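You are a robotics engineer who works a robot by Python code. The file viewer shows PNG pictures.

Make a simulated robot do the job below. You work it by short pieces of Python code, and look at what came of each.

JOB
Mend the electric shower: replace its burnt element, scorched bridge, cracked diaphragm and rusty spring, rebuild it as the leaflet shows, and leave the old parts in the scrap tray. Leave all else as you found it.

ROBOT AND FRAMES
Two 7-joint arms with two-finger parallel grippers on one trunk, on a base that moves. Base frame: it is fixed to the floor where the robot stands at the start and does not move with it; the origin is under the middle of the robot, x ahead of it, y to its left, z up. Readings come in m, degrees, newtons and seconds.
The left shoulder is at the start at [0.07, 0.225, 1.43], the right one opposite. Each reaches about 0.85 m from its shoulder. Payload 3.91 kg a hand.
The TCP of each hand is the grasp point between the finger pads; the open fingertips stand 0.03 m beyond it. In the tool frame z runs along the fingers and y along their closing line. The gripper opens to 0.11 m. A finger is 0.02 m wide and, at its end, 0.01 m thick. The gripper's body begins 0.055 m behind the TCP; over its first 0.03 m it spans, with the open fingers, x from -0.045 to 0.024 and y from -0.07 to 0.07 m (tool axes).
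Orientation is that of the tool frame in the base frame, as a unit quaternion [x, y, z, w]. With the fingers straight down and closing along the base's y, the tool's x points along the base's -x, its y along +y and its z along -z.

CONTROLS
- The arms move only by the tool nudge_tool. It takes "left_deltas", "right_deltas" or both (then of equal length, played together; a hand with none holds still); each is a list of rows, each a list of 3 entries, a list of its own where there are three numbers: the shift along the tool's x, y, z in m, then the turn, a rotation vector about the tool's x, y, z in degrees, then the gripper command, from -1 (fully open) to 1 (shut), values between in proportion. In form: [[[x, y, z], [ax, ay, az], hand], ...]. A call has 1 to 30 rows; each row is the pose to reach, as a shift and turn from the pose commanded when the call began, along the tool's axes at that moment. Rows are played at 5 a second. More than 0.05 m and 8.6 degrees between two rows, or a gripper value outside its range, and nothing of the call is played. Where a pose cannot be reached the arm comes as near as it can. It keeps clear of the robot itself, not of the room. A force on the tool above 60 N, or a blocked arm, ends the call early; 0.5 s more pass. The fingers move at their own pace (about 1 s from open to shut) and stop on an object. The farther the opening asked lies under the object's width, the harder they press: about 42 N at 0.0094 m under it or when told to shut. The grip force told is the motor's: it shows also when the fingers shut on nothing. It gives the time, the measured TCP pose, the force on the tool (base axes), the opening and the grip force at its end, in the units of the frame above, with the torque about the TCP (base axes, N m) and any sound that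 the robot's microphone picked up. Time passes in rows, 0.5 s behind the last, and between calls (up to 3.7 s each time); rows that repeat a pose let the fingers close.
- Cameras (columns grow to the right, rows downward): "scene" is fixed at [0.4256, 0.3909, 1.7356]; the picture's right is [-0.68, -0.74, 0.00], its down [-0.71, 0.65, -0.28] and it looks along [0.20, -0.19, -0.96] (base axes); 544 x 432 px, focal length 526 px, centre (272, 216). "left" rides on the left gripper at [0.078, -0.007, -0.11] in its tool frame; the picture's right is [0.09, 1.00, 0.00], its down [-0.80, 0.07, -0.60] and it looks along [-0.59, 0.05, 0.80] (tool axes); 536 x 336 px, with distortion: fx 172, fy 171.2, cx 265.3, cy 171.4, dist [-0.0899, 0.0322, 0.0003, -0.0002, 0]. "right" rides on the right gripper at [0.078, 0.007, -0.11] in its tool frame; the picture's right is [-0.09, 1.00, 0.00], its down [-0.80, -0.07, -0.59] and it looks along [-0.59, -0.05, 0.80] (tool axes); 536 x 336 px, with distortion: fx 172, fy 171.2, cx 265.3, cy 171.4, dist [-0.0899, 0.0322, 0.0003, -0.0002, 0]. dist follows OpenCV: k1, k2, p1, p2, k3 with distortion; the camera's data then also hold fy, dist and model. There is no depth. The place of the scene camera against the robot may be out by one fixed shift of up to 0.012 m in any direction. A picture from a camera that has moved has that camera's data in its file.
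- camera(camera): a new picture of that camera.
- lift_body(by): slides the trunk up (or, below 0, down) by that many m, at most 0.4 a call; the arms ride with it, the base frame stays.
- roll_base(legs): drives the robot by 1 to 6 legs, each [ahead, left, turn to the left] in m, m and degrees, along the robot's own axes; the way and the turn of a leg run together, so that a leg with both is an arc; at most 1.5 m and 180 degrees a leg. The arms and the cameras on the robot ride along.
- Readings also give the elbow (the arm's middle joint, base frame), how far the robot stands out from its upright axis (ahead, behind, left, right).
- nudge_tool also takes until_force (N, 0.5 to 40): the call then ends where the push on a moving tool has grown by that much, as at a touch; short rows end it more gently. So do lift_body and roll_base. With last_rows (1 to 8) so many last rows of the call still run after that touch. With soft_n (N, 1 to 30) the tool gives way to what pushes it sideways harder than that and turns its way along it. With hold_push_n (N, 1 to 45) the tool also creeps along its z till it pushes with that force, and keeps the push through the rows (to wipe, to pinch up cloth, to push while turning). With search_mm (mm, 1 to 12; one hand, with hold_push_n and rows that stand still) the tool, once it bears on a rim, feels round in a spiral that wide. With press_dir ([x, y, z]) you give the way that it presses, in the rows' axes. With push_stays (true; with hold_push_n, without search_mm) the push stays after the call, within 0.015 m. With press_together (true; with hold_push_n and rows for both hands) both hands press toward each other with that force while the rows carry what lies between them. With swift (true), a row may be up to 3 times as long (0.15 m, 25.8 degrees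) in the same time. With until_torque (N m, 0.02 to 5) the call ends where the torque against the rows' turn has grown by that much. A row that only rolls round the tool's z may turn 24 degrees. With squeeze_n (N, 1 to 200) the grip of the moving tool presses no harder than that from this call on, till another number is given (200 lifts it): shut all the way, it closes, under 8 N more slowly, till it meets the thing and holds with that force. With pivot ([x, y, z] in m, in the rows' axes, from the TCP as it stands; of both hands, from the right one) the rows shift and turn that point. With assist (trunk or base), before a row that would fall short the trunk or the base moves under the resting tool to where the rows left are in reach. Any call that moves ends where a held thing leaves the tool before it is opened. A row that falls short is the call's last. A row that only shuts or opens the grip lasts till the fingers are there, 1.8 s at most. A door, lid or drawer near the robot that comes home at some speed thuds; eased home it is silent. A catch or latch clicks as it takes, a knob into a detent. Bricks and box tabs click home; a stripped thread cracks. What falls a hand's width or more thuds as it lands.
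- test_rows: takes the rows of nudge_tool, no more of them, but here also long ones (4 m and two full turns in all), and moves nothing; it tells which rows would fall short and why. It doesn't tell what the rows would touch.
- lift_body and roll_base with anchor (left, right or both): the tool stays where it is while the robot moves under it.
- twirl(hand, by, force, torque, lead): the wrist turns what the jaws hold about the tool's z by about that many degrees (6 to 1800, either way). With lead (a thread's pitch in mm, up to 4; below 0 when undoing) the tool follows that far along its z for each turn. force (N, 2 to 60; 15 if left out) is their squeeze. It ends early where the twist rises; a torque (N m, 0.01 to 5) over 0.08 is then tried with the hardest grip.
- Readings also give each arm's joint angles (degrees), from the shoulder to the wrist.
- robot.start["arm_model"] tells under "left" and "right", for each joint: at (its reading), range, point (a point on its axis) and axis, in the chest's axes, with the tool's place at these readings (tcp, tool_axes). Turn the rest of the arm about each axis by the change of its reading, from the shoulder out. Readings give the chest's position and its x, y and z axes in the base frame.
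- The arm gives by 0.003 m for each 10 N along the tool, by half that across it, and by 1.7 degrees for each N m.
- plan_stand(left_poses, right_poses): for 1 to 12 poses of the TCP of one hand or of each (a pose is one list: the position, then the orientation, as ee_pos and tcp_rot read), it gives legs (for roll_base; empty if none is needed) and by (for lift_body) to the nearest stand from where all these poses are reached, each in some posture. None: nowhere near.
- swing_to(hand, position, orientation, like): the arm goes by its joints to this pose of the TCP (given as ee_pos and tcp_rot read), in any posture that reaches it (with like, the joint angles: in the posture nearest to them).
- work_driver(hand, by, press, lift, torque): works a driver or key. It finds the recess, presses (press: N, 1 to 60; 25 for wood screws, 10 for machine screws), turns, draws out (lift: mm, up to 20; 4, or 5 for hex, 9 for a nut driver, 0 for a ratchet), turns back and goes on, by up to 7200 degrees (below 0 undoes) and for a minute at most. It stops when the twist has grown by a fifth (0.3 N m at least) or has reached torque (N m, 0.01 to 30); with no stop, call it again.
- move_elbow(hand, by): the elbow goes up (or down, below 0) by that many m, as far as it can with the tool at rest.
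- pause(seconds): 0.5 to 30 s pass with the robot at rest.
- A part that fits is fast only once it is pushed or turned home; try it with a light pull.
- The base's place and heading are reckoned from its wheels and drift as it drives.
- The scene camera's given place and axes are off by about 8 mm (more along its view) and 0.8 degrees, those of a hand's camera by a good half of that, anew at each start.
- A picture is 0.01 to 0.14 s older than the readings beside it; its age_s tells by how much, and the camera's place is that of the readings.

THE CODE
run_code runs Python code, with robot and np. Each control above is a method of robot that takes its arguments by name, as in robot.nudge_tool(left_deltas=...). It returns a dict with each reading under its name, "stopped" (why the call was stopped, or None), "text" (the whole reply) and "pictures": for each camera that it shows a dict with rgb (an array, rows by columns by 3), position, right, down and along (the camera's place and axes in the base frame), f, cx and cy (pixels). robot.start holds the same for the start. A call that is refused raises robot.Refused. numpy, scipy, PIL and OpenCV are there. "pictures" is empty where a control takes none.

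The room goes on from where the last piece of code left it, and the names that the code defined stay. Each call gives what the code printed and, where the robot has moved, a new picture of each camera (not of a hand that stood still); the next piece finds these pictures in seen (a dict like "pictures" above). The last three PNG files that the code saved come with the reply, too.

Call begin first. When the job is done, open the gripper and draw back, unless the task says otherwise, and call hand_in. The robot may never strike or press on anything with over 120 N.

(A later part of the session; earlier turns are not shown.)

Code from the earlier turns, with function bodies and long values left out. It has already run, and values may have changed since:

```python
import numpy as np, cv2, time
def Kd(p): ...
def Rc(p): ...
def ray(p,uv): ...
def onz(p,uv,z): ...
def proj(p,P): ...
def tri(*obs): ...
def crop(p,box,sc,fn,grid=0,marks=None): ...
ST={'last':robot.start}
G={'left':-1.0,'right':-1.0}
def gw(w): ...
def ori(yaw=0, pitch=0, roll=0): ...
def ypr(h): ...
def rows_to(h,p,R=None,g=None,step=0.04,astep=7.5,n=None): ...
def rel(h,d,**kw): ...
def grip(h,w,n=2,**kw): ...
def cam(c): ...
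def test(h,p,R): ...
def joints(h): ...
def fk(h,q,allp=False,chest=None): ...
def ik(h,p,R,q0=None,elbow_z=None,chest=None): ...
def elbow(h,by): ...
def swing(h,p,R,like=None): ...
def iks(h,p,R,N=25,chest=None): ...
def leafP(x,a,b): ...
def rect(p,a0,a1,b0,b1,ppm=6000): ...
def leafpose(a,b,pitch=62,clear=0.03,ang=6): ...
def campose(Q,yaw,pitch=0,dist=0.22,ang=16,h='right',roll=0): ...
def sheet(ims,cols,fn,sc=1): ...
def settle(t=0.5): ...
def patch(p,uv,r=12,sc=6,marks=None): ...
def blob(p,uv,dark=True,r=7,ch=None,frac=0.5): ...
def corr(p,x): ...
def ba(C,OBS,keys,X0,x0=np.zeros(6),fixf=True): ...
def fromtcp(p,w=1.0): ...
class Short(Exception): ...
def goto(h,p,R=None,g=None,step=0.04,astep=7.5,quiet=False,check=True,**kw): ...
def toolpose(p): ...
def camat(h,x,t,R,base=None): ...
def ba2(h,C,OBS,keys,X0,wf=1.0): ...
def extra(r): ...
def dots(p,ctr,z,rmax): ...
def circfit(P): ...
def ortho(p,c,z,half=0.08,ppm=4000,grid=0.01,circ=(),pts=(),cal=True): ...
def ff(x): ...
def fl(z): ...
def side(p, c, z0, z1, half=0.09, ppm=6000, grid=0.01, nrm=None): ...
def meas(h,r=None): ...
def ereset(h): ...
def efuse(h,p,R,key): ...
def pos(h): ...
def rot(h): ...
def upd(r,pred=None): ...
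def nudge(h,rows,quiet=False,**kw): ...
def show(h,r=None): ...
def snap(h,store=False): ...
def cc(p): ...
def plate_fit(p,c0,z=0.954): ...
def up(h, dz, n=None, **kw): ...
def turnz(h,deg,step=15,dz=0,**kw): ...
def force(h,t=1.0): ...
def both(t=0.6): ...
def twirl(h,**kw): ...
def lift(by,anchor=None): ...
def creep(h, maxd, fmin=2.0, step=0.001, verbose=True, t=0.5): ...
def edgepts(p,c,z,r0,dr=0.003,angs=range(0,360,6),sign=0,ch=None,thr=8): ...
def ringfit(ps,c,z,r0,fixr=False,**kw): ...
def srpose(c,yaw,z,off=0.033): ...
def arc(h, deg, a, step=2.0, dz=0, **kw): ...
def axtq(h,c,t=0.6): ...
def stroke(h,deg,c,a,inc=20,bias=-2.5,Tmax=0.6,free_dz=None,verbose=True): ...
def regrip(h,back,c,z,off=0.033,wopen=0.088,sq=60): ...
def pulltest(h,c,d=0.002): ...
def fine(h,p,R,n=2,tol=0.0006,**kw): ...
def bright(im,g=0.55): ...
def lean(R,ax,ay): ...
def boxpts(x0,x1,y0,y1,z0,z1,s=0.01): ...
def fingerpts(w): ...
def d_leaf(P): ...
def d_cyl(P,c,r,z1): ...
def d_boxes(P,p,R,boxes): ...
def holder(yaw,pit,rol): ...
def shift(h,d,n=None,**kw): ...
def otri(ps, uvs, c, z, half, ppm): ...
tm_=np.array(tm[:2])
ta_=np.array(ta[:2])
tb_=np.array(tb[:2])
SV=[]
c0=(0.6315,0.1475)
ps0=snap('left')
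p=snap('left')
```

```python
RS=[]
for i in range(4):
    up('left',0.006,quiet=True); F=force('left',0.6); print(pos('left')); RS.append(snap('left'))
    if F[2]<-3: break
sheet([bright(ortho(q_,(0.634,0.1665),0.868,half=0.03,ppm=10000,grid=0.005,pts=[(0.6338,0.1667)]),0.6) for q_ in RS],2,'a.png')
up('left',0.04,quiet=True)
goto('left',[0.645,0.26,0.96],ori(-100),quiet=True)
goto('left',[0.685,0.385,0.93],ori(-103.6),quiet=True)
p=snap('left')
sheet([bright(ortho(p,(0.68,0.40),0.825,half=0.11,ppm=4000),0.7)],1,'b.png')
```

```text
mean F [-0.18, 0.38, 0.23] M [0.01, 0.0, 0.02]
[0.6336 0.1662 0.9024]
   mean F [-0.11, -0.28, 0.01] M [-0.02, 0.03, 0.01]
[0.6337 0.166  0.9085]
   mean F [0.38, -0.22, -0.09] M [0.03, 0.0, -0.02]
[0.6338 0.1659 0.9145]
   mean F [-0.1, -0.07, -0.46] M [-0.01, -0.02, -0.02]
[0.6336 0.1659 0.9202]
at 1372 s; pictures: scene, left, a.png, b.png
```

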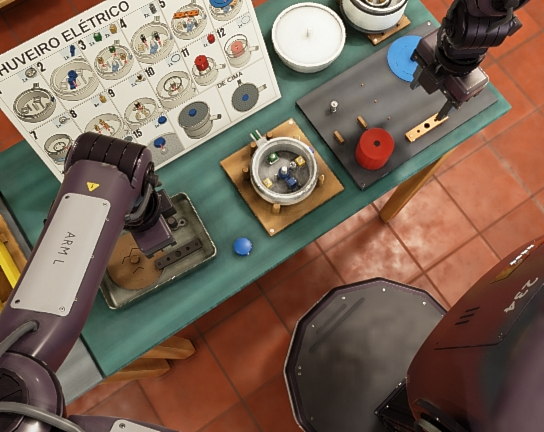

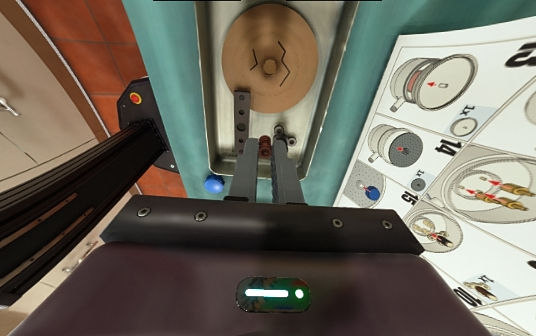

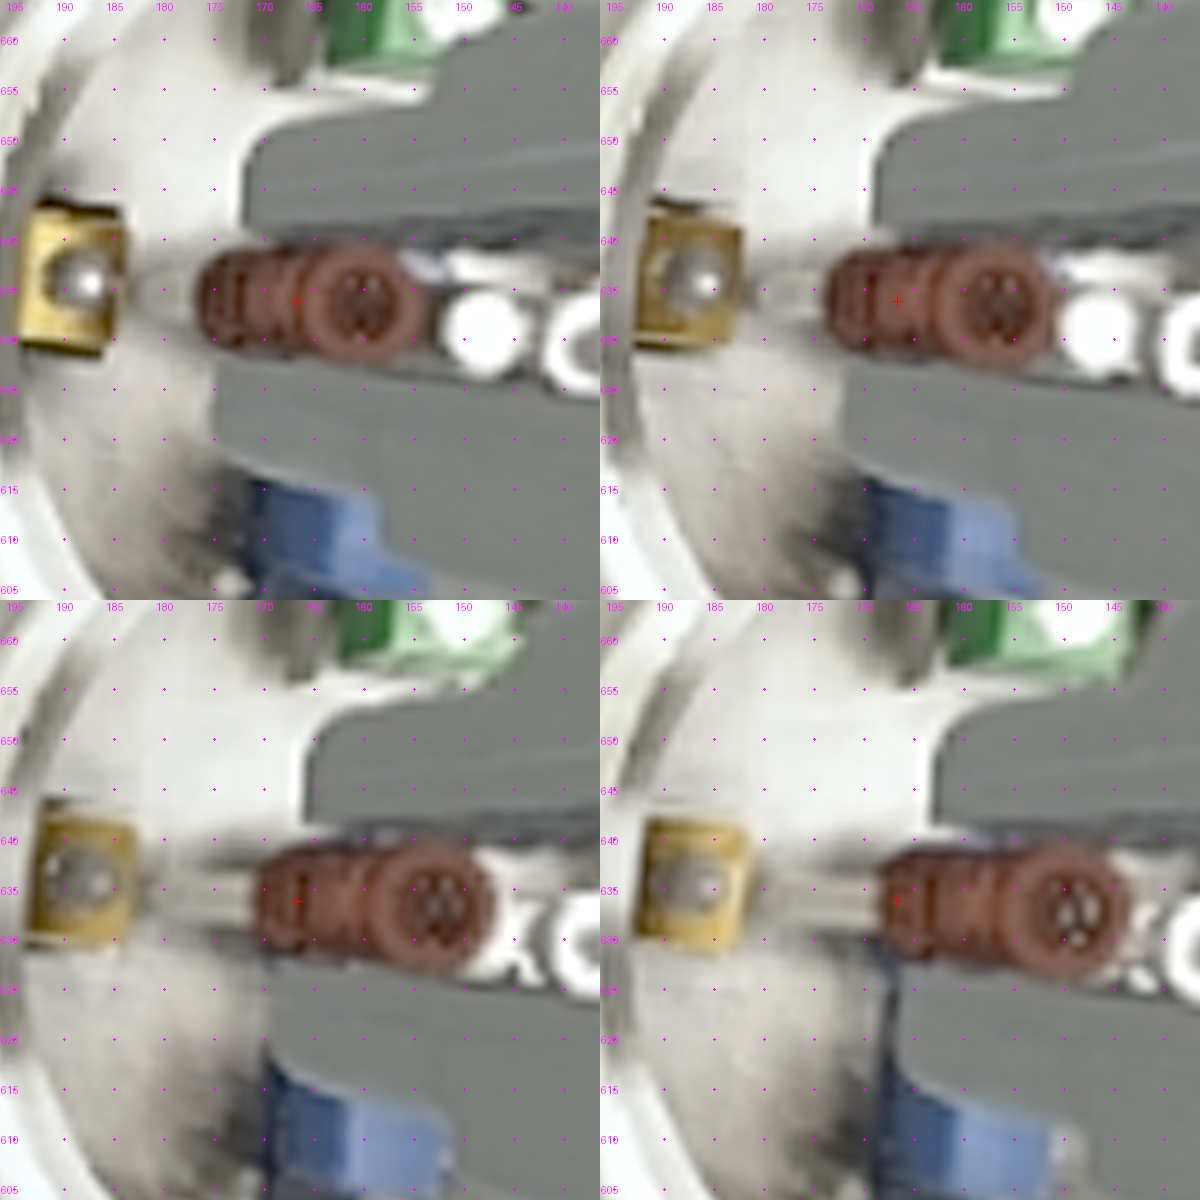

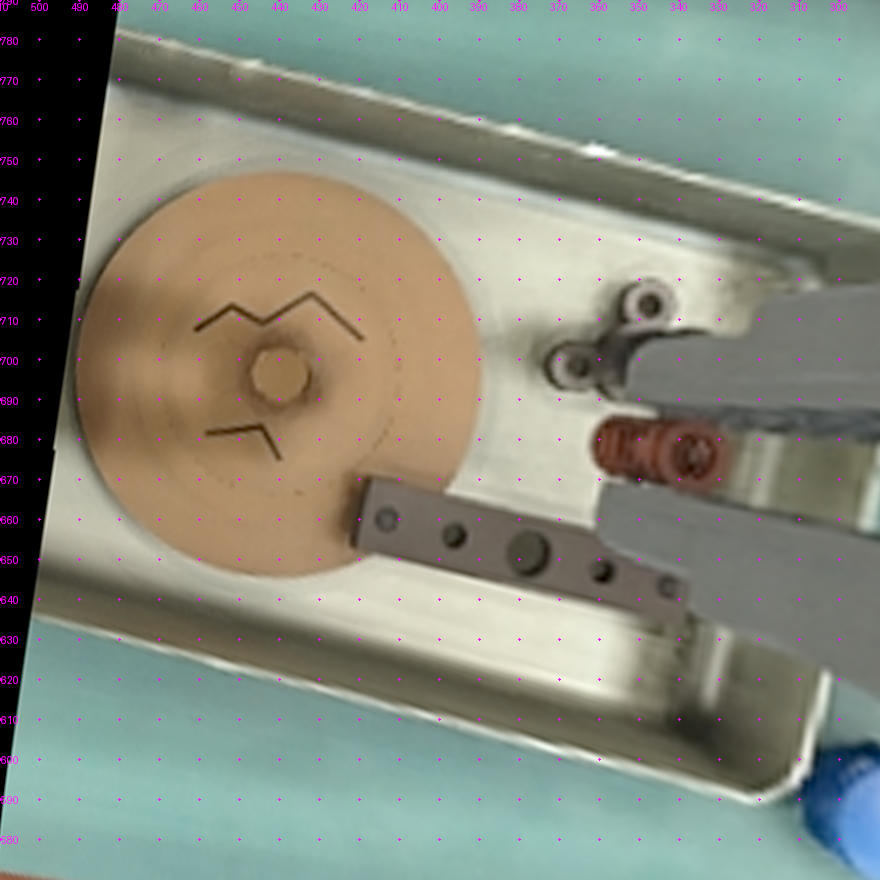

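```python
q=tm_+ta_*0.063-tb_*0.005
fine('left',[*q,0.90],ori(-103.6),n=1)
fine('left',[*q,0.879],ori(-103.6),n=1)
ok,d=creep('left',0.015,fmin=0.9,step=0.001)
print(ok,d,pos('left'))
p=snap('left')
sheet([bright(ortho(p,(0.68,0.38),0.825,half=0.06,ppm=6000),0.7)],1,'b.png')
```

```text
l p [0.6757 0.3832 0.9004] ypr [-103.7    0.     0. ] F [0.2, 0.5, -1.0] M [-0.04, -0.02, 0.0] w 0.0108 gf 15.1
l p [0.6759 0.3839 0.8791] ypr [-103.6    0.     0. ] F [-0.9, -0.6, -0.7] M [0.0, 0.0, 0.01] w 0.0108 gf 15.3
   0.0010 [0.6761 0.3839 0.8781] [-0.13  0.41 -0.1 ] [0.0, -0.03, -0.02]
   0.0020 [0.6763 0.3839 0.8769] [0.02 0.24 0.12] [0.01, -0.02, 0.01]
   0.0030 [0.6765 0.3839 0.876 ] [-0.04 -0.42 -0.19] [0.05, 0.0, 0.03]
   0.0040 [0.6768 0.3839 0.8749] [-0.09 -0.05 -0.04] [-0.01, 0.01, 0.0]
   0.0050 [0.6771 0.3839 0.8739] [0.2  0.19 0.16] [-0.04, 0.0, 0.01]
   0.0060 [0.6771 0.3838 0.873 ] [ 0.15  0.35 -0.35] [-0.01, 0.03, 0.01]
   0.0070 [0.6774 0.3839 0.8719] [0.4 0.  0.1] [0.01, -0.02, 0.02]
   0.0080 [0.6774 0.3837 0.8708] [-0.13  0.09 -0.15] [0.01, 0.04, 0.03]
   0.0090 [0.6774 0.3837 0.8698] [-0.31 -0.14 -0.21] [-0.01, 0.0, 0.01]
   0.0100 [0.6775 0.3836 0.8688] [ 0.15 -0.22 -0.07] [0.03, -0.02, -0.01]
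   0.0110 [0.6777 0.3835 0.868 ] [0.06 0.23 0.79] [0.01, -0.01, 0.04]
True 0.011000000000000003 [0.6777 0.3835 0.868 ]
at 1387 s; pictures: scene, left, b.png
```

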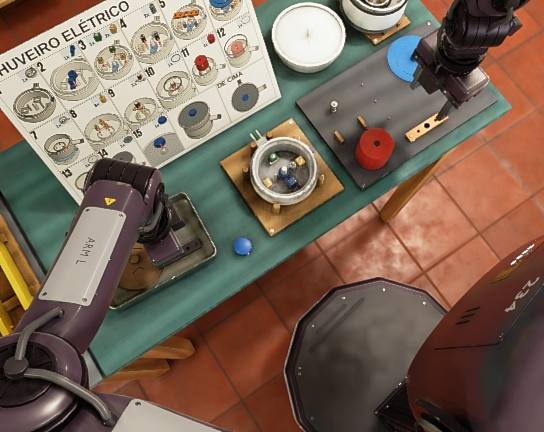

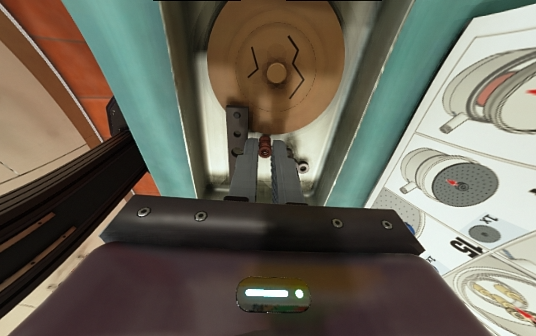

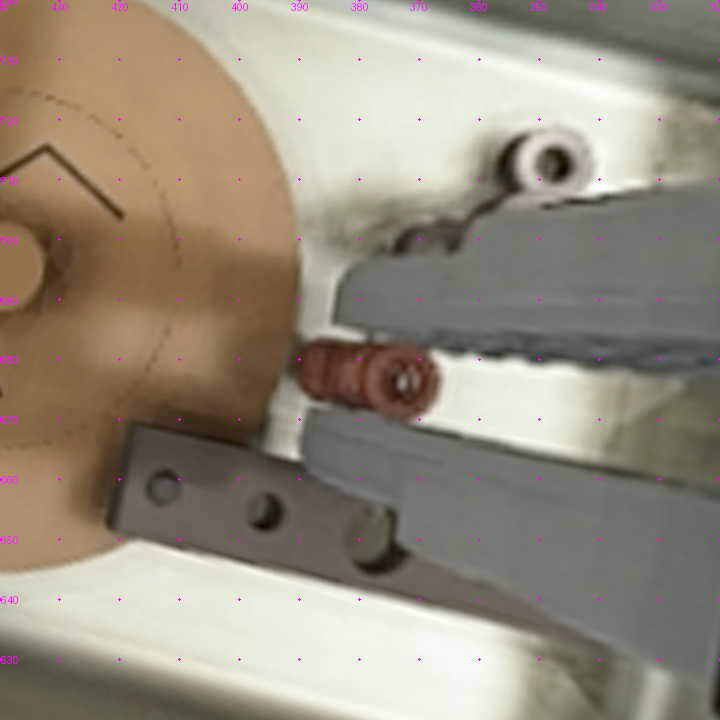

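```python
grip('left',0.018,n=3)
up('left',0.015,quiet=True); up('left',0.05,quiet=True)
p=snap('left')
sheet([bright(ortho(p,(0.68,0.40),0.825,half=0.11,ppm=4000),0.7)],1,'b.png')
print(test('left',[0.662,-0.013,0.88],ori(-97.6))['text'],test('right',[0.662,-0.013,0.88],ori(82.4))['text'])
```

```text
l p [0.6779 0.3835 0.8679] ypr [-103.8    0.1    0.1] F [0.3, 0.0, -0.5] M [-0.03, 0.0, 0.0] w 0.0179 gf 0.0
left hand would fall short: row 4 (row 4: the arm would meet the robot's body; short by 0.078 m and 1.0 degrees; no clear posture reaches the last pose from here; it does with the base 0.0 m ahead and -0.1 to the left; it does with the tool turned by [-24.0, -18.0, 0.0] degrees about the base axes; with assist the robot looks for a place from which the rows are in reach)
every row is in reach
left hand would fall short: row 4 (row 4: the arm would meet the robot's body; short by 0.078 m and 1.0 degrees; no clear posture reaches the last pose from here; it does with the base 0.0 m ahead and -0.1 to the left; it does with the tool turned by [-24.0, -18.0, 0.0] degrees about the base axes; with assist the robot looks for a place from which the rows are in reach) every row is in reach
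at 1393 s; pictures: scene, left, b.png
```

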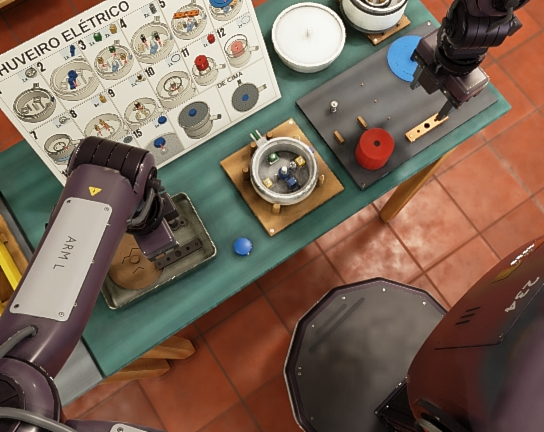

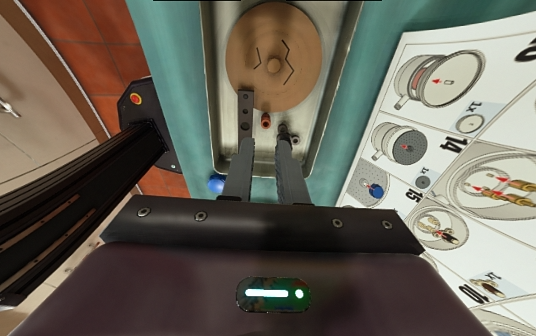

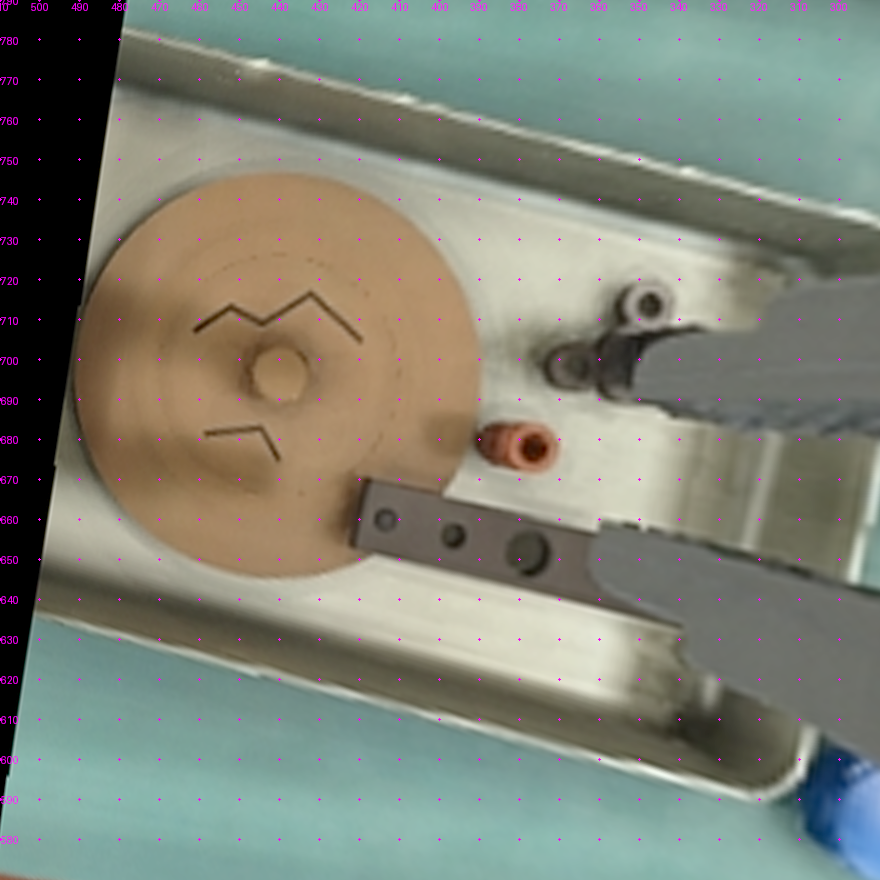

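```python
goto('left',[0.63,0.33,0.98],ori(-90,30),g=gw(0.08),quiet=True)
NV=[]
goto('right',[0.662,-0.013,0.95],ori(82.4),g=gw(0.04),quiet=True)
for yaw in (82.4,130,172.4,220):
    goto('right',[0.662,-0.013,0.915],ori(yaw),quiet=True); settle(0.5); NV.append(snap('right')); print(joints('right'))
sheet([bright(ortho(p,(0.662,-0.013),0.853,half=0.03,ppm=10000,grid=0.005),0.7) for p in NV],2,'a.png')
```

```text
[94.7, 38.3, -119.5, 94.9, -63.2, 1.2, 63.4]
[98.9, 36.0, -126.3, 95.5, -58.1, 4.2, 18.4]
[99.6, 35.6, -127.1, 95.6, -57.8, 4.9, -23.6]
[100.7, 35.2, -127.9, 96.1, -57.7, 5.3, -70.3]
at 1406 s; pictures: scene, right, left, a.png
```

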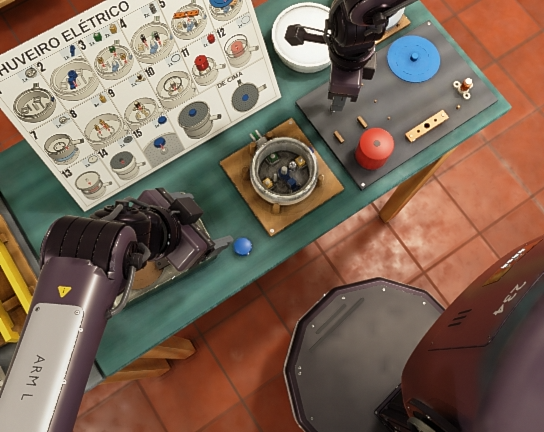

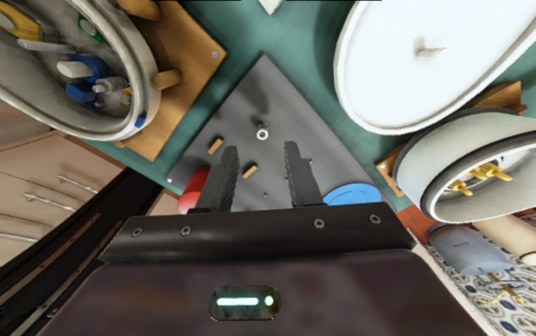

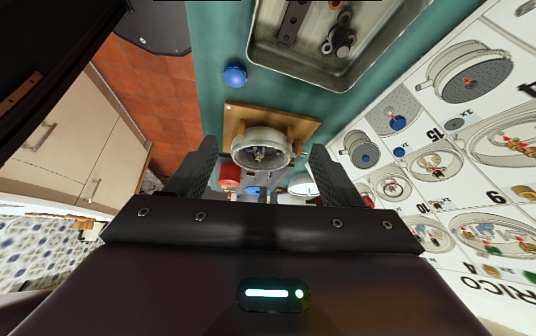

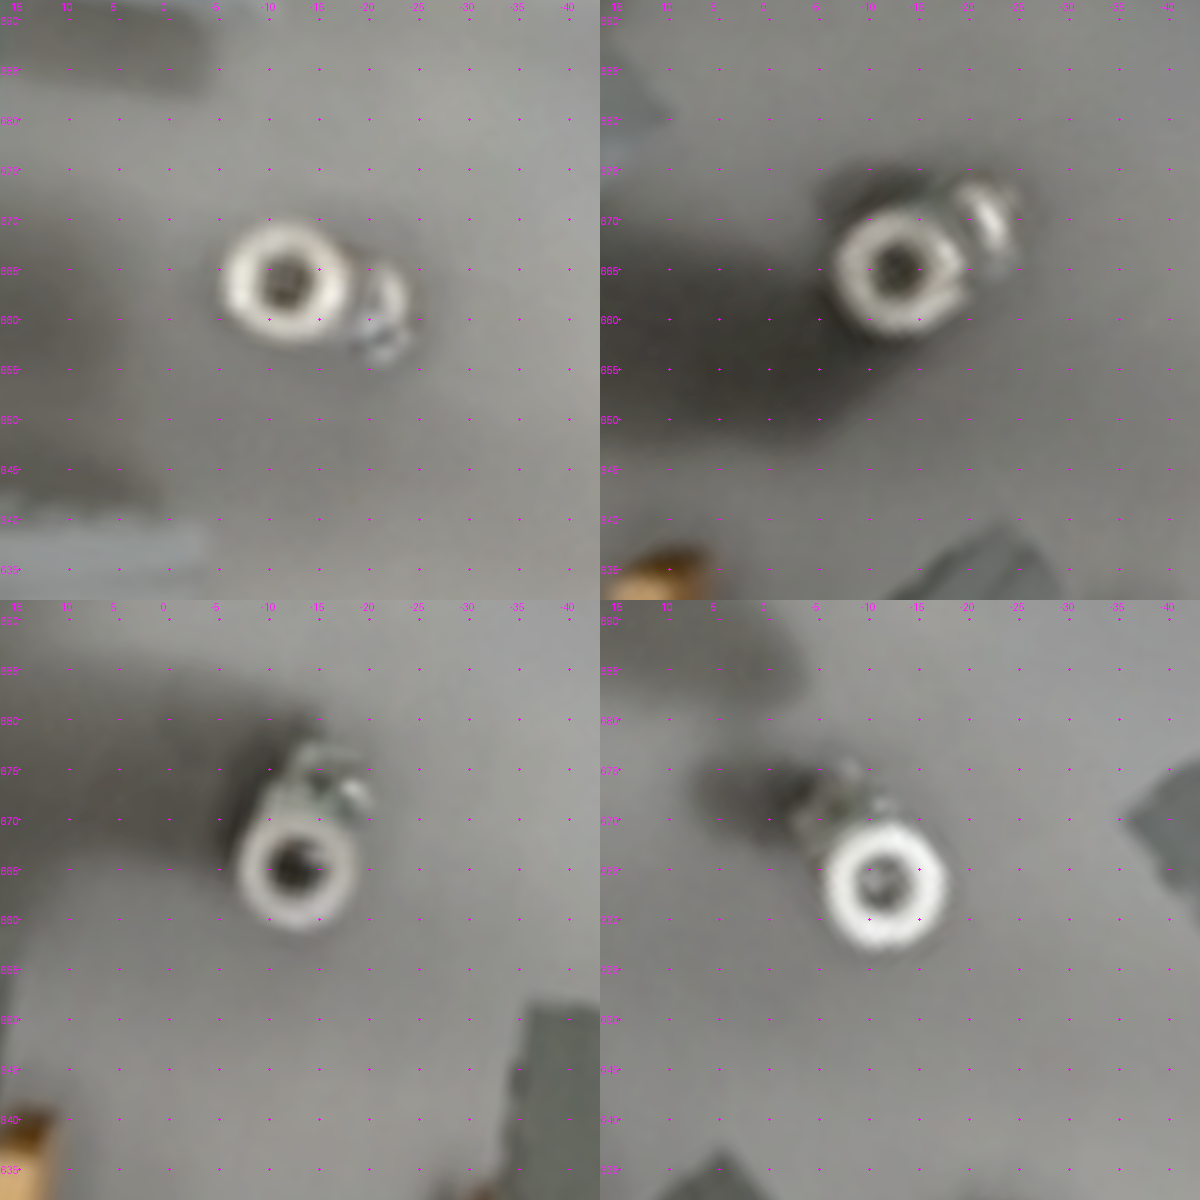

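```python
X,e=otri(NV,[(286,282),(298,271),(297,269),(285,286)],(0.662,-0.013),0.853,0.03,10000); print(X,e)
goto('right',[X[0],X[1],0.915],ori(150),quiet=True)
goto('right',[X[0],X[1],0.905],ori(82.4),g=gw(0.024),quiet=True)
NS=X.copy()
fine('right',[X[0],X[1],X[2]+0.033],ori(82.4))
fine('right',[X[0],X[1],X[2]+0.0245],ori(82.4))
p=snap('right')
sheet([bright(ortho(p,X,X[2],half=0.03,ppm=12000,grid=0.005,pts=[X[:2],pos('right')[:2]]),0.7)],1,'a.png')
```

```text
[ 0.664  -0.0119  0.852 ] [0.0007 0.0007 0.0008 0.001 ]
r p [ 0.6637 -0.0115  0.8851] ypr [82.4  0.  -0. ] F [0.3, 1.1, 0.1] M [-0.02, 0.0, 0.01] w 0.0238 gf 0.1
r p [ 0.664  -0.0122  0.8767] ypr [82.4 -0.   0. ] F [0.2, 0.3, 0.3] M [0.02, 0.01, 0.0] w 0.0238 gf 0.0
at 1415 s; pictures: scene, right, a.png
```

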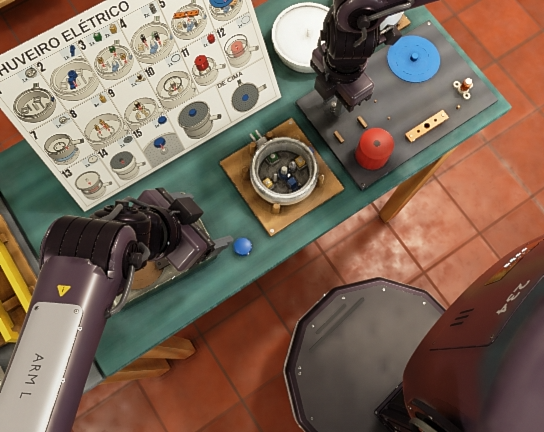

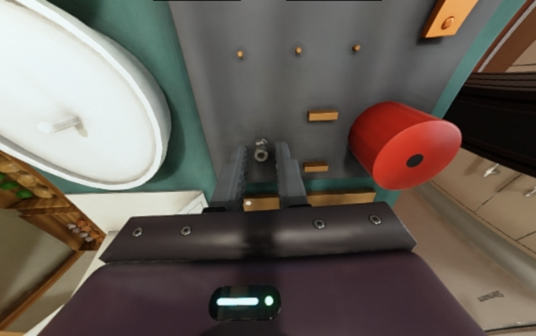

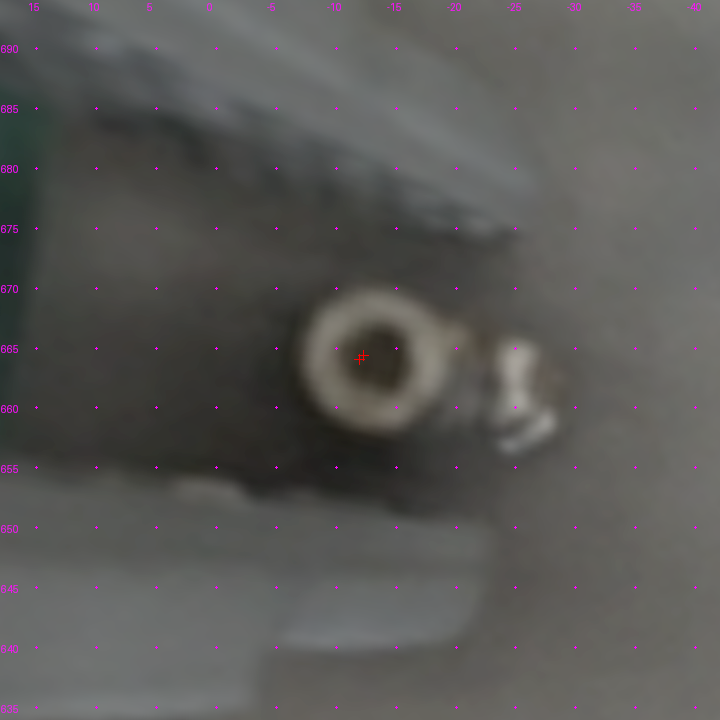

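```python
def rays_tri(obs):
    A=np.zeros((3,3)); b=np.zeros(3); L=[]
    for p,P in obs:
        o=cc(p)['position']; d=np.array(P)-o; d/=np.linalg.norm(d); M=np.eye(3)-np.outer(d,d); A+=M; b+=M@o; L.append((M,o))
    X=np.linalg.solve(A,b); return X,np.array([np.linalg.norm(M@(X-o)) for M,o in L])
def opt(uv,c,z,half,ppm):
    n=half*ppm; return np.array([c[0]-(uv[1]-n)/ppm,c[1]-(uv[0]-n)/ppm,z])
obs=[(q_,opt(uv,(0.662,-0.013),0.853,0.03,10000)) for q_,uv in zip(NV,[(286,282),(298,271),(297,269),(285,286)])]+[(p,opt((374,360),NS,NS[2],0.03,12000))]
print(rays_tri(obs))
fine('right',[0.664,-0.0123,0.8752],ori(82.4),tol=0.0004)
grip('right',0.0,n=5,squeeze_n=12)
force('right'); PG=pos('right').copy()
pg=snap('right')
for i in range(4):
    up('right',0.006,quiet=True); F=force('right',0.5); print(pos('right'))
    if F[2]<-3: break
up('right',0.03,quiet=True)
p=snap('right')
sheet([bright(ortho(pg,PG,PG[2]-0.0245,half=0.025,ppm=14000,grid=0.005,pts=[PG[:2]]),0.7),bright(ortho(p,pos('right'),pos('right')[2]-0.0245,half=0.025,ppm=14000,grid=0.005,pts=[pos('right')[:2]]),0.7)],2,'a.png')
```

```text
(array([ 0.664 , -0.012 ,  0.8516]), array([0.001 , 0.0006, 0.0006, 0.0011, 0.0007]))
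r p [ 0.6643 -0.0122  0.875 ] ypr [82.4  0.  -0. ] F [-1.2, -0.4, -0.2] M [0.01, -0.02, 0.03] w 0.0238 gf 0.0
r p [ 0.6645 -0.0121  0.875 ] ypr [82.4  0.  -0.1] F [0.1, 0.6, 1.8] M [0.01, 0.01, 0.02] w 0.0107 gf 14.7
   mean F [0.02, 0.41, 1.94] M [0.02, 0.02, 0.01]
   mean F [0.42, -0.05, 0.05] M [-0.04, -0.02, 0.02]
[ 0.6648 -0.0116  0.8811]
   mean F [0.39, 0.04, -0.13] M [0.0, 0.02, -0.01]
[ 0.6647 -0.0114  0.887 ]
   mean F [-0.06, 0.08, -0.03] M [0.03, 0.02, 0.0]
[ 0.6647 -0.0117  0.893 ]
   mean F [-0.18, -0.13, -0.3] M [-0.02, 0.01, 0.01]
[ 0.6636 -0.0104  0.8964]
at 1429 s; pictures: scene, right, a.png
```

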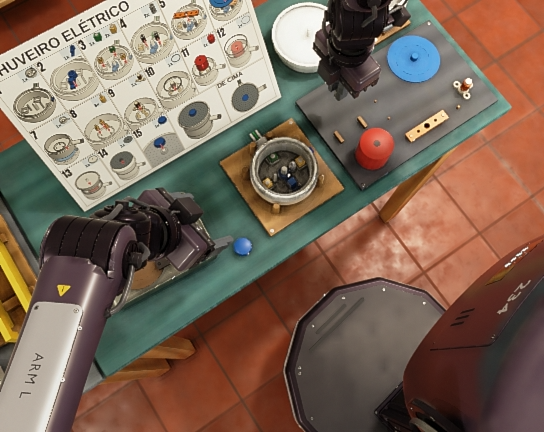

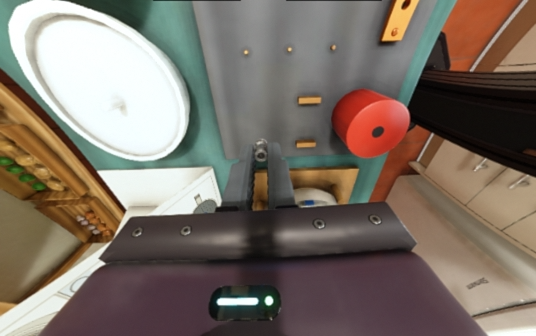

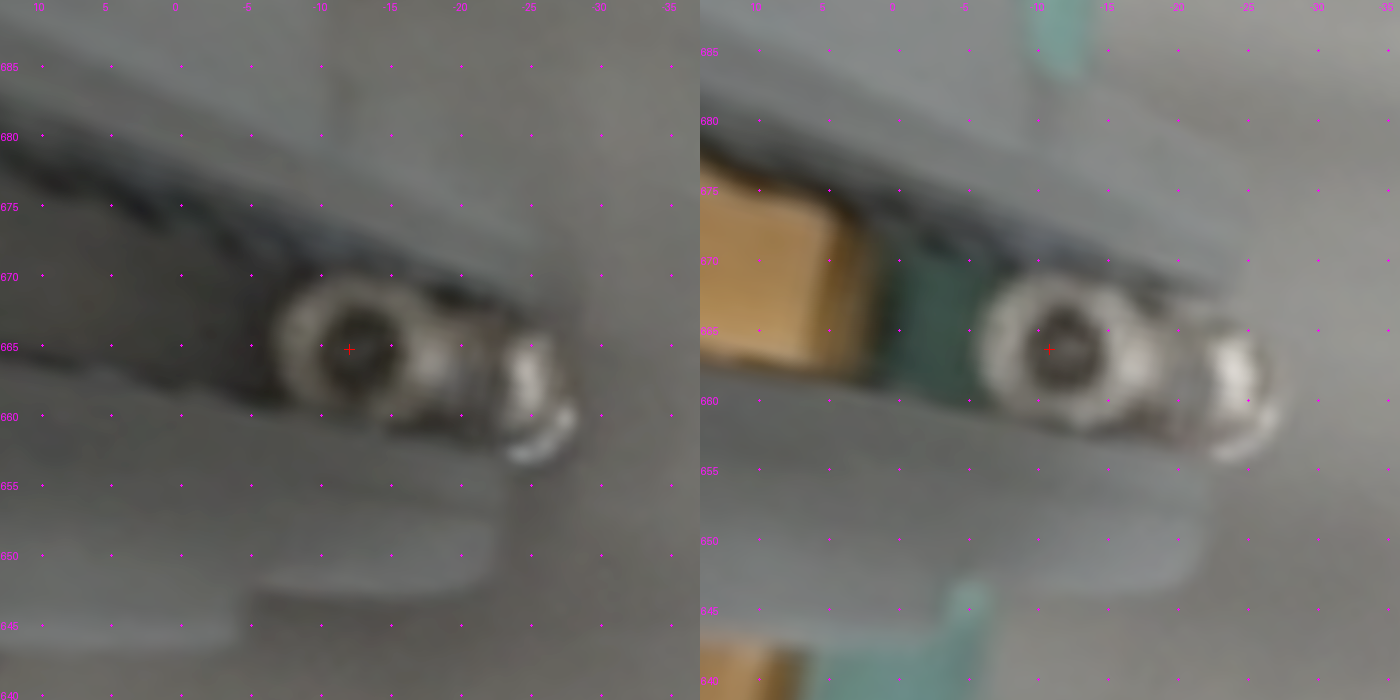

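```python
PIN=np.array([0.6338,0.1667])
goto('right',[0.65,0.08,0.95],ori(82.4),quiet=True)
goto('right',[*PIN,0.945],ori(82.4),quiet=True)
fine('right',[*PIN,0.935],ori(82.4),tol=0.0004); pa=snap('right')
fine('right',[*PIN,0.920],ori(82.4),tol=0.0004); pb=snap('right')
goto('left',[0.634,0.29,0.94],ori(-90,25),quiet=True); settle(0.5)
pl=snap('left')
sheet([bright(ortho(q_,PIN,0.868,half=0.03,ppm=12000,grid=0.005,pts=[PIN]),0.7) for q_ in (pa,pb)],2,'a.png')
sheet([bright(side(pl,PIN,0.85,0.92,half=0.04,ppm=10000,grid=0.005),0.7)],1,'b.png')
```

```text
r p [0.6337 0.167  0.9352] ypr [82.3 -0.  -0.1] F [0.0, -0.1, -0.7] M [-0.02, -0.01, 0.04] w 0.0102 gf 13.1
r p [0.6338 0.1667 0.92  ] ypr [82.4 -0.   0. ] F [0.0, 0.0, -0.7] M [-0.01, -0.02, 0.05] w 0.0102 gf 12.5
at 1437 s; pictures: scene, right, left, a.png, b.png
```

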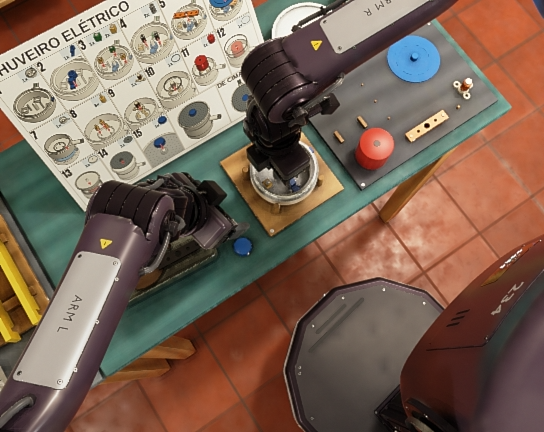

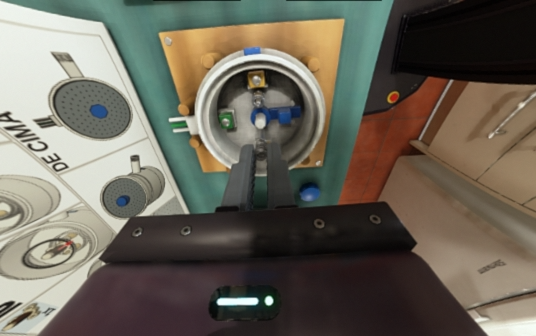

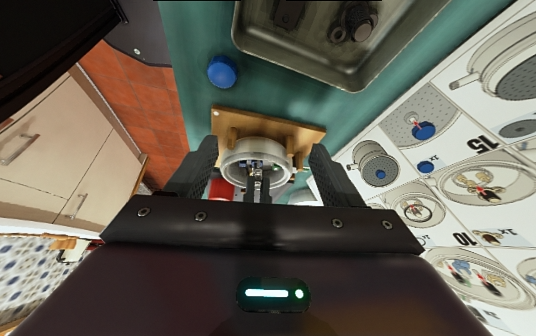

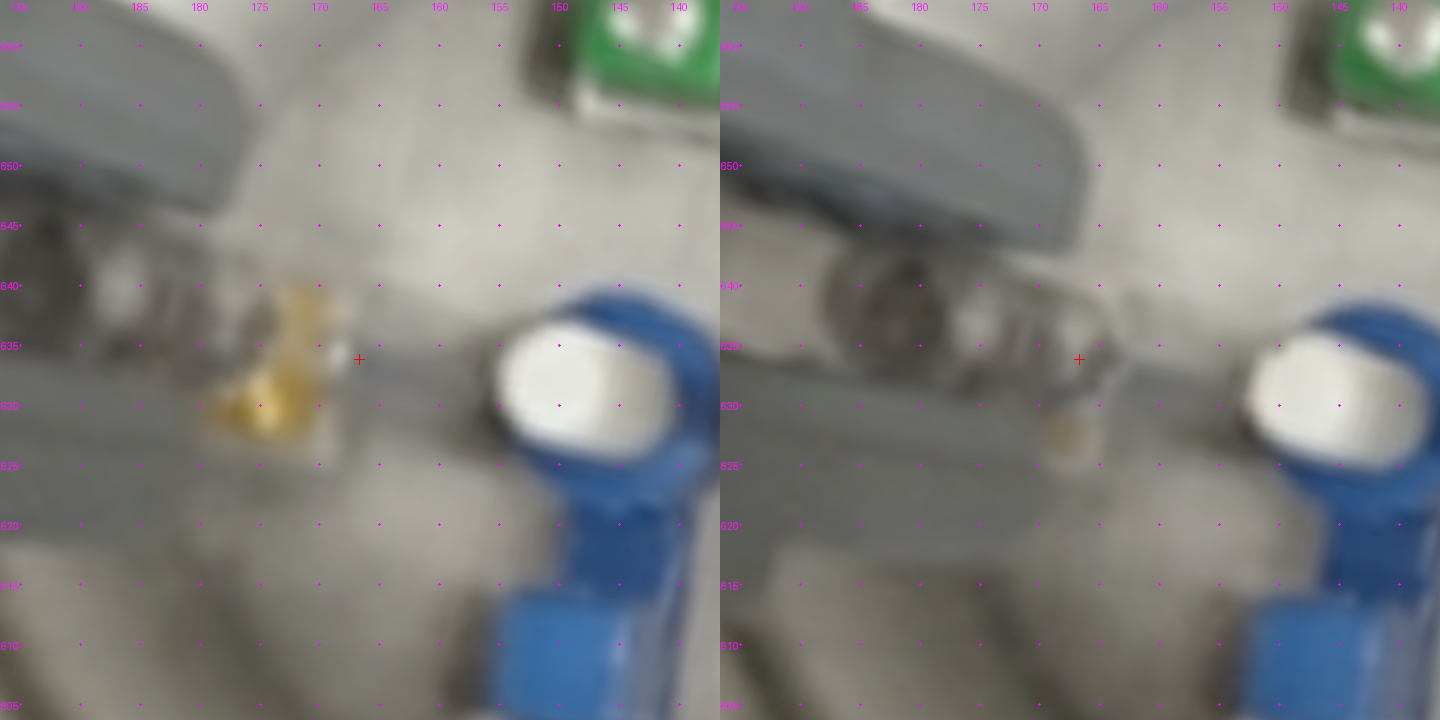

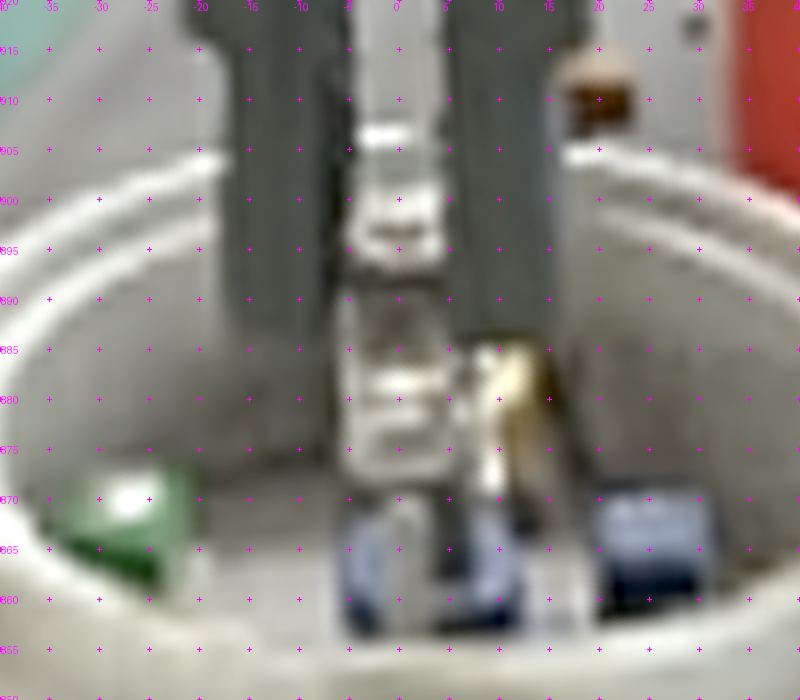

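```python
print(pos('right'))
PIN2=PIN+[-0.0006,0]
fine('right',[*PIN2,0.9195],ori(82.4),tol=0.0003,n=3); settle(1.0)
pb=snap('right'); pl=snap('left'); print(pos('right'))
sheet([bright(ortho(pb,PIN,0.869,half=0.035,ppm=10000,grid=0.005,pts=[PIN,(0.6315,0.1478)]),0.7),bright(side(pl,PIN,0.84,0.91,half=0.035,ppm=10000,grid=0.005),0.7)],2,'a.png')
```

```text
[0.6338 0.1671 0.92  ]
r p [0.6333 0.167  0.9195] ypr [82.4 -0.  -0. ] F [0.6, 0.5, 0.0] M [-0.03, 0.03, 0.0] w 0.0102 gf 12.9
[0.6336 0.1672 0.9195]
at 1439 s; pictures: scene, a.png
```

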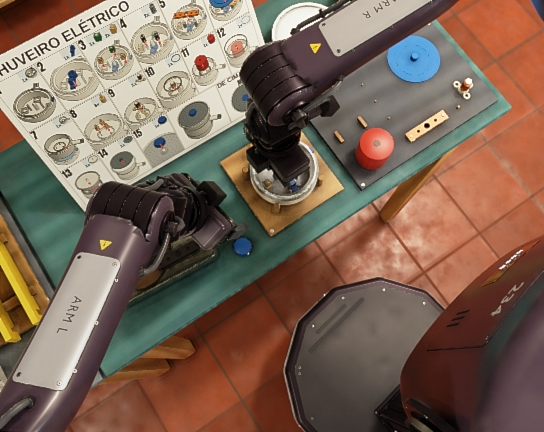

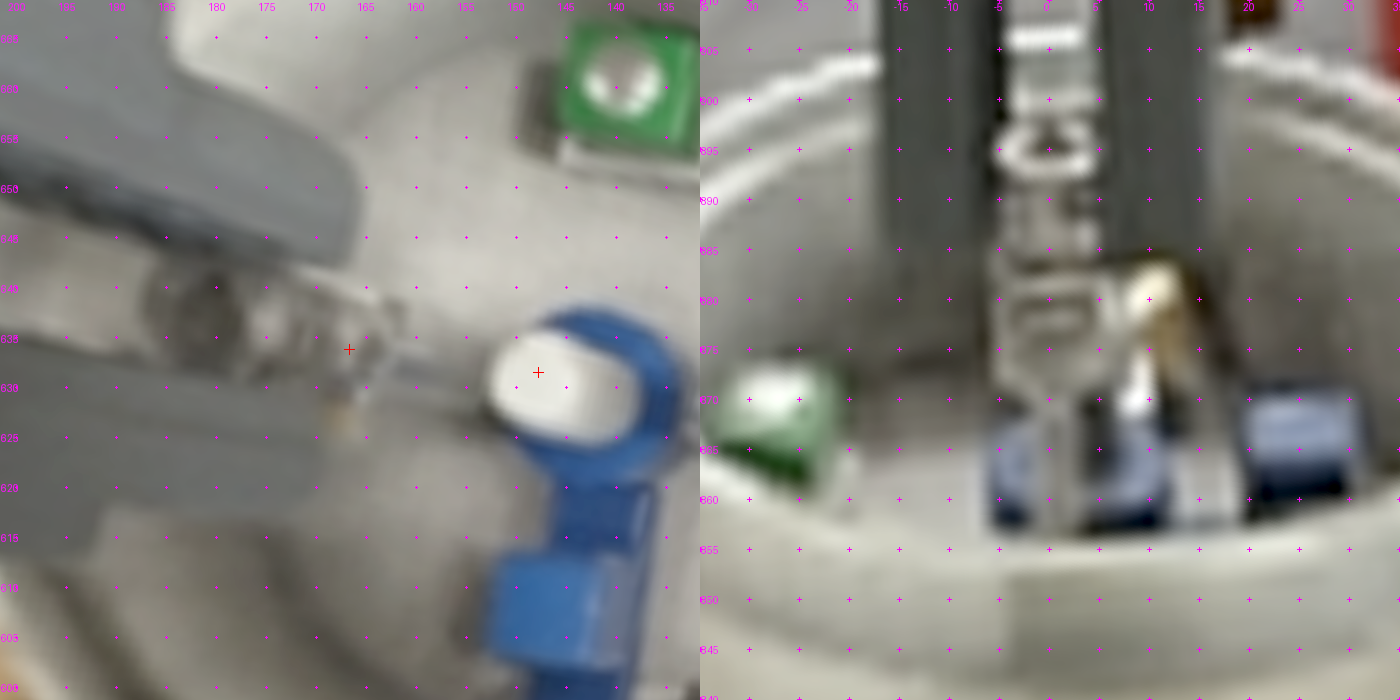

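```python
def descend(h,xy,z1,step=0.001,fmin=0.9,t=0.6,corr=0.6,verbose=True):
    r=settle(1.0); f0=np.array(r[h+'_mean force']); 
    while True:
        P=np.array(ST['last'][h+'_ee_pos'])
        if P[2]<=z1+0.0002: return False
        e=np.clip((np.array(xy)-P[:2])*corr,-0.0005,0.0005) if xy is not None else np.zeros(2)
        shift(h,[e[0],e[1],-min(step,P[2]-z1)],n=1,quiet=True); r=settle(t); F=np.array(r[h+'_mean force'])
        if verbose: print('  ',r[h+'_ee_pos'],F,r[h+'_moment'])
        if F[2]>fmin: 
            r=settle(1.0); F=np.array(r[h+'_mean force']); print('   check',F)
            if F[2]>fmin*0.8: return True
print(descend('right',(0.6331,0.1668),0.909))
pb=snap('right'); pl=snap('left'); print(pos('right'))
sheet([bright(ortho(pb,PIN,0.869,half=0.035,ppm=10000,grid=0.005,pts=[PIN,(0.6315,0.1478)]),0.7),bright(side(pl,PIN,0.84,0.91,half=0.035,ppm=10000,grid=0.005),0.7)],2,'a.png')
```

```text
[0.6331, 0.1659, 0.919] [-0.23 -0.22  0.12] [0.01, 0.03, 0.05]
   [0.6334, 0.1659, 0.9193] [-0.08 -0.06 -0.32] [0.02, -0.01, -0.01]
   [0.6323, 0.1688, 0.9177] [ 0.08  0.1  -0.17] [-0.05, -0.05, 0.01]
   [0.6328, 0.1646, 0.9161] [-0.06 -0.31 -0.07] [-0.03, 0.01, 0.01]
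   [0.6338, 0.1662, 0.9169] [-0.29 -0.07  0.27] [0.0, 0.03, -0.02]
   [0.6327, 0.1676, 0.9145] [0.   0.14 0.04] [0.02, 0.01, -0.03]
   [0.6344, 0.1668, 0.913] [0.37 1.15 0.59] [0.04, 0.0, 0.0]
   [0.632, 0.165, 0.9124] [1.41 1.65 0.65] [0.02, -0.07, 0.01]
   [0.6328, 0.1654, 0.9108] [1.14 1.95 0.92] [0.07, -0.07, 0.0]
   check [1.29 1.46 0.45]
   [0.6326, 0.1681, 0.9114] [0.26 0.15 0.24] [-0.02, 0.02, 0.02]
   [0.6339, 0.1659, 0.9088] [0.21 0.98 0.34] [0.06, -0.01, -0.03]
False
[0.6333 0.1662 0.9096]
at 1454 s; pictures: scene, right, a.png
```

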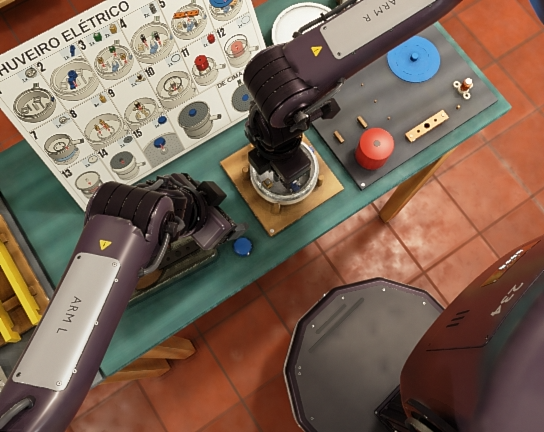

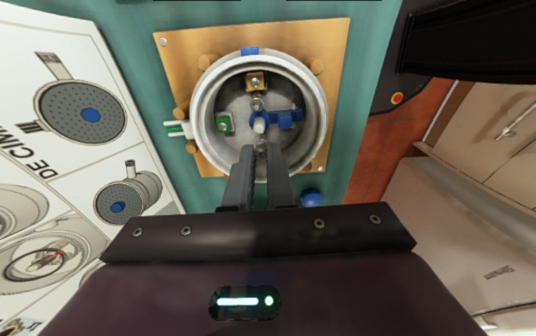

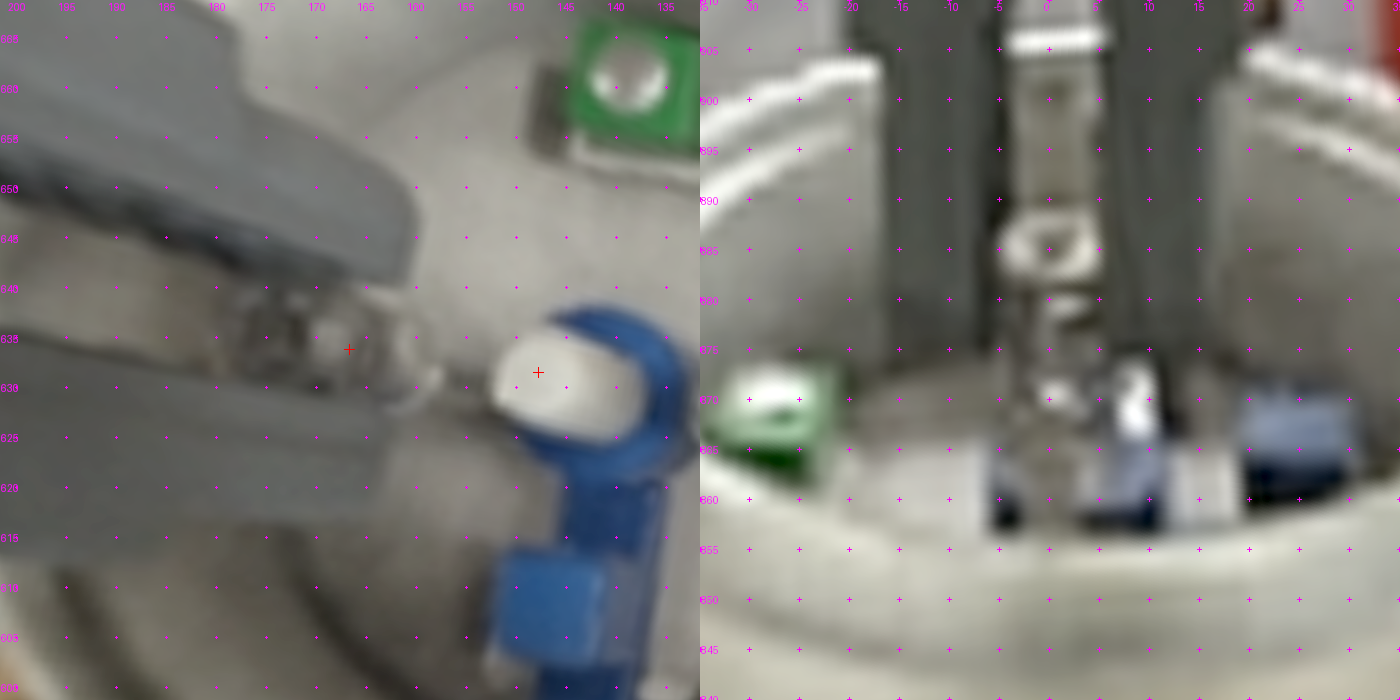

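```python
def descend(h,z1,xy=None,step=0.001,fmin=0.9,t=0.6,kf=0.0002,verbose=True):
    F=np.array(settle(1.0)[h+'_mean force'])
    while True:
        P=pos(h)
        if P[2]<=z1+0.0002: return False
        e=np.where(abs(F[:2])>0.6,F[:2]*kf,0)
        if xy is not None: e=e+np.clip((np.array(xy)-P[:2])*0.4,-0.0003,0.0003)
        e=np.clip(e,-0.0006,0.0006)
        shift(h,[e[0],e[1],-min(step,P[2]-z1)],n=1,quiet=True); r=settle(t); F=np.array(r[h+'_mean force'])
        if verbose: print('  ',pos(h),F,r[h+'_moment'])
        if F[2]>fmin: 
            r=settle(1.0); F=np.array(r[h+'_mean force']); print('   check',F)
            if F[2]>fmin*0.8: return True
print(descend('right',0.892,step=0.002,fmin=1.5))
print(descend('right',0.8835,step=0.001,fmin=1.0))
pb=snap('right'); pl=snap('left'); print(pos('right'))
sheet([bright(ortho(pb,PIN,0.861,half=0.035,ppm=10000,grid=0.005,pts=[PIN,(0.6315,0.1478)]),0.7),bright(side(pl,PIN,0.84,0.91,half=0.035,ppm=10000,grid=0.005),0.7)],2,'a.png')
```

```text
[0.6336 0.1663 0.9073] [-0.11  0.8   0.16] [0.03, -0.01, -0.01]
   [0.6335 0.1669 0.9055] [ 0.15 -0.25 -0.16] [-0.01, 0.0, -0.04]
   [0.6337 0.1668 0.9035] [0.14 0.17 0.  ] [0.02, 0.02, 0.02]
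   [0.6337 0.1668 0.9016] [-0.14 -0.32  0.04] [0.02, 0.0, 0.01]
   [0.6338 0.1666 0.8996] [0.85 0.44 0.04] [-0.01, -0.01, 0.03]
   [0.6339 0.1669 0.8975] [ 0.11 -0.13  0.  ] [0.01, -0.03, 0.0]
   [0.6338 0.1668 0.8954] [0.31 0.47 0.35] [0.05, -0.02, 0.02]
   [0.6338 0.1671 0.8934] [-0.06  0.05 -0.4 ] [-0.04, 0.01, -0.01]
   [0.6339 0.167  0.892 ] [ 0.04  0.05 -0.17] [0.03, -0.01, 0.03]
False
   [0.6338 0.167  0.891 ] [-0.06  0.    0.05] [-0.02, 0.0, -0.01]
   [0.6339 0.1672 0.89  ] [ 0.28  0.17 -0.26] [-0.02, -0.01, 0.01]
   [0.6337 0.1672 0.889 ] [-0.18 -0.06 -0.52] [0.01, 0.0, -0.03]
   [0.6336 0.167  0.888 ] [ 0.19  0.42 -0.17] [0.03, 0.01, 0.0]
   [0.6338 0.167  0.887 ] [-0.26 -0.02  0.46] [-0.03, 0.03, -0.01]
   [0.6336 0.167  0.8861] [0.32 0.23 0.01] [0.02, 0.01, -0.01]
   [0.6337 0.1672 0.8852] [ 0.08 -0.17  0.29] [0.03, 0.0, -0.03]
   [0.6338 0.1673 0.8845] [-0.74 -0.46  3.86] [-0.06, 0.06, 0.01]
   check [-0.92 -0.43  3.97]
True
[0.634  0.1674 0.8846]
at 1476 s; pictures: scene, right, a.png
```

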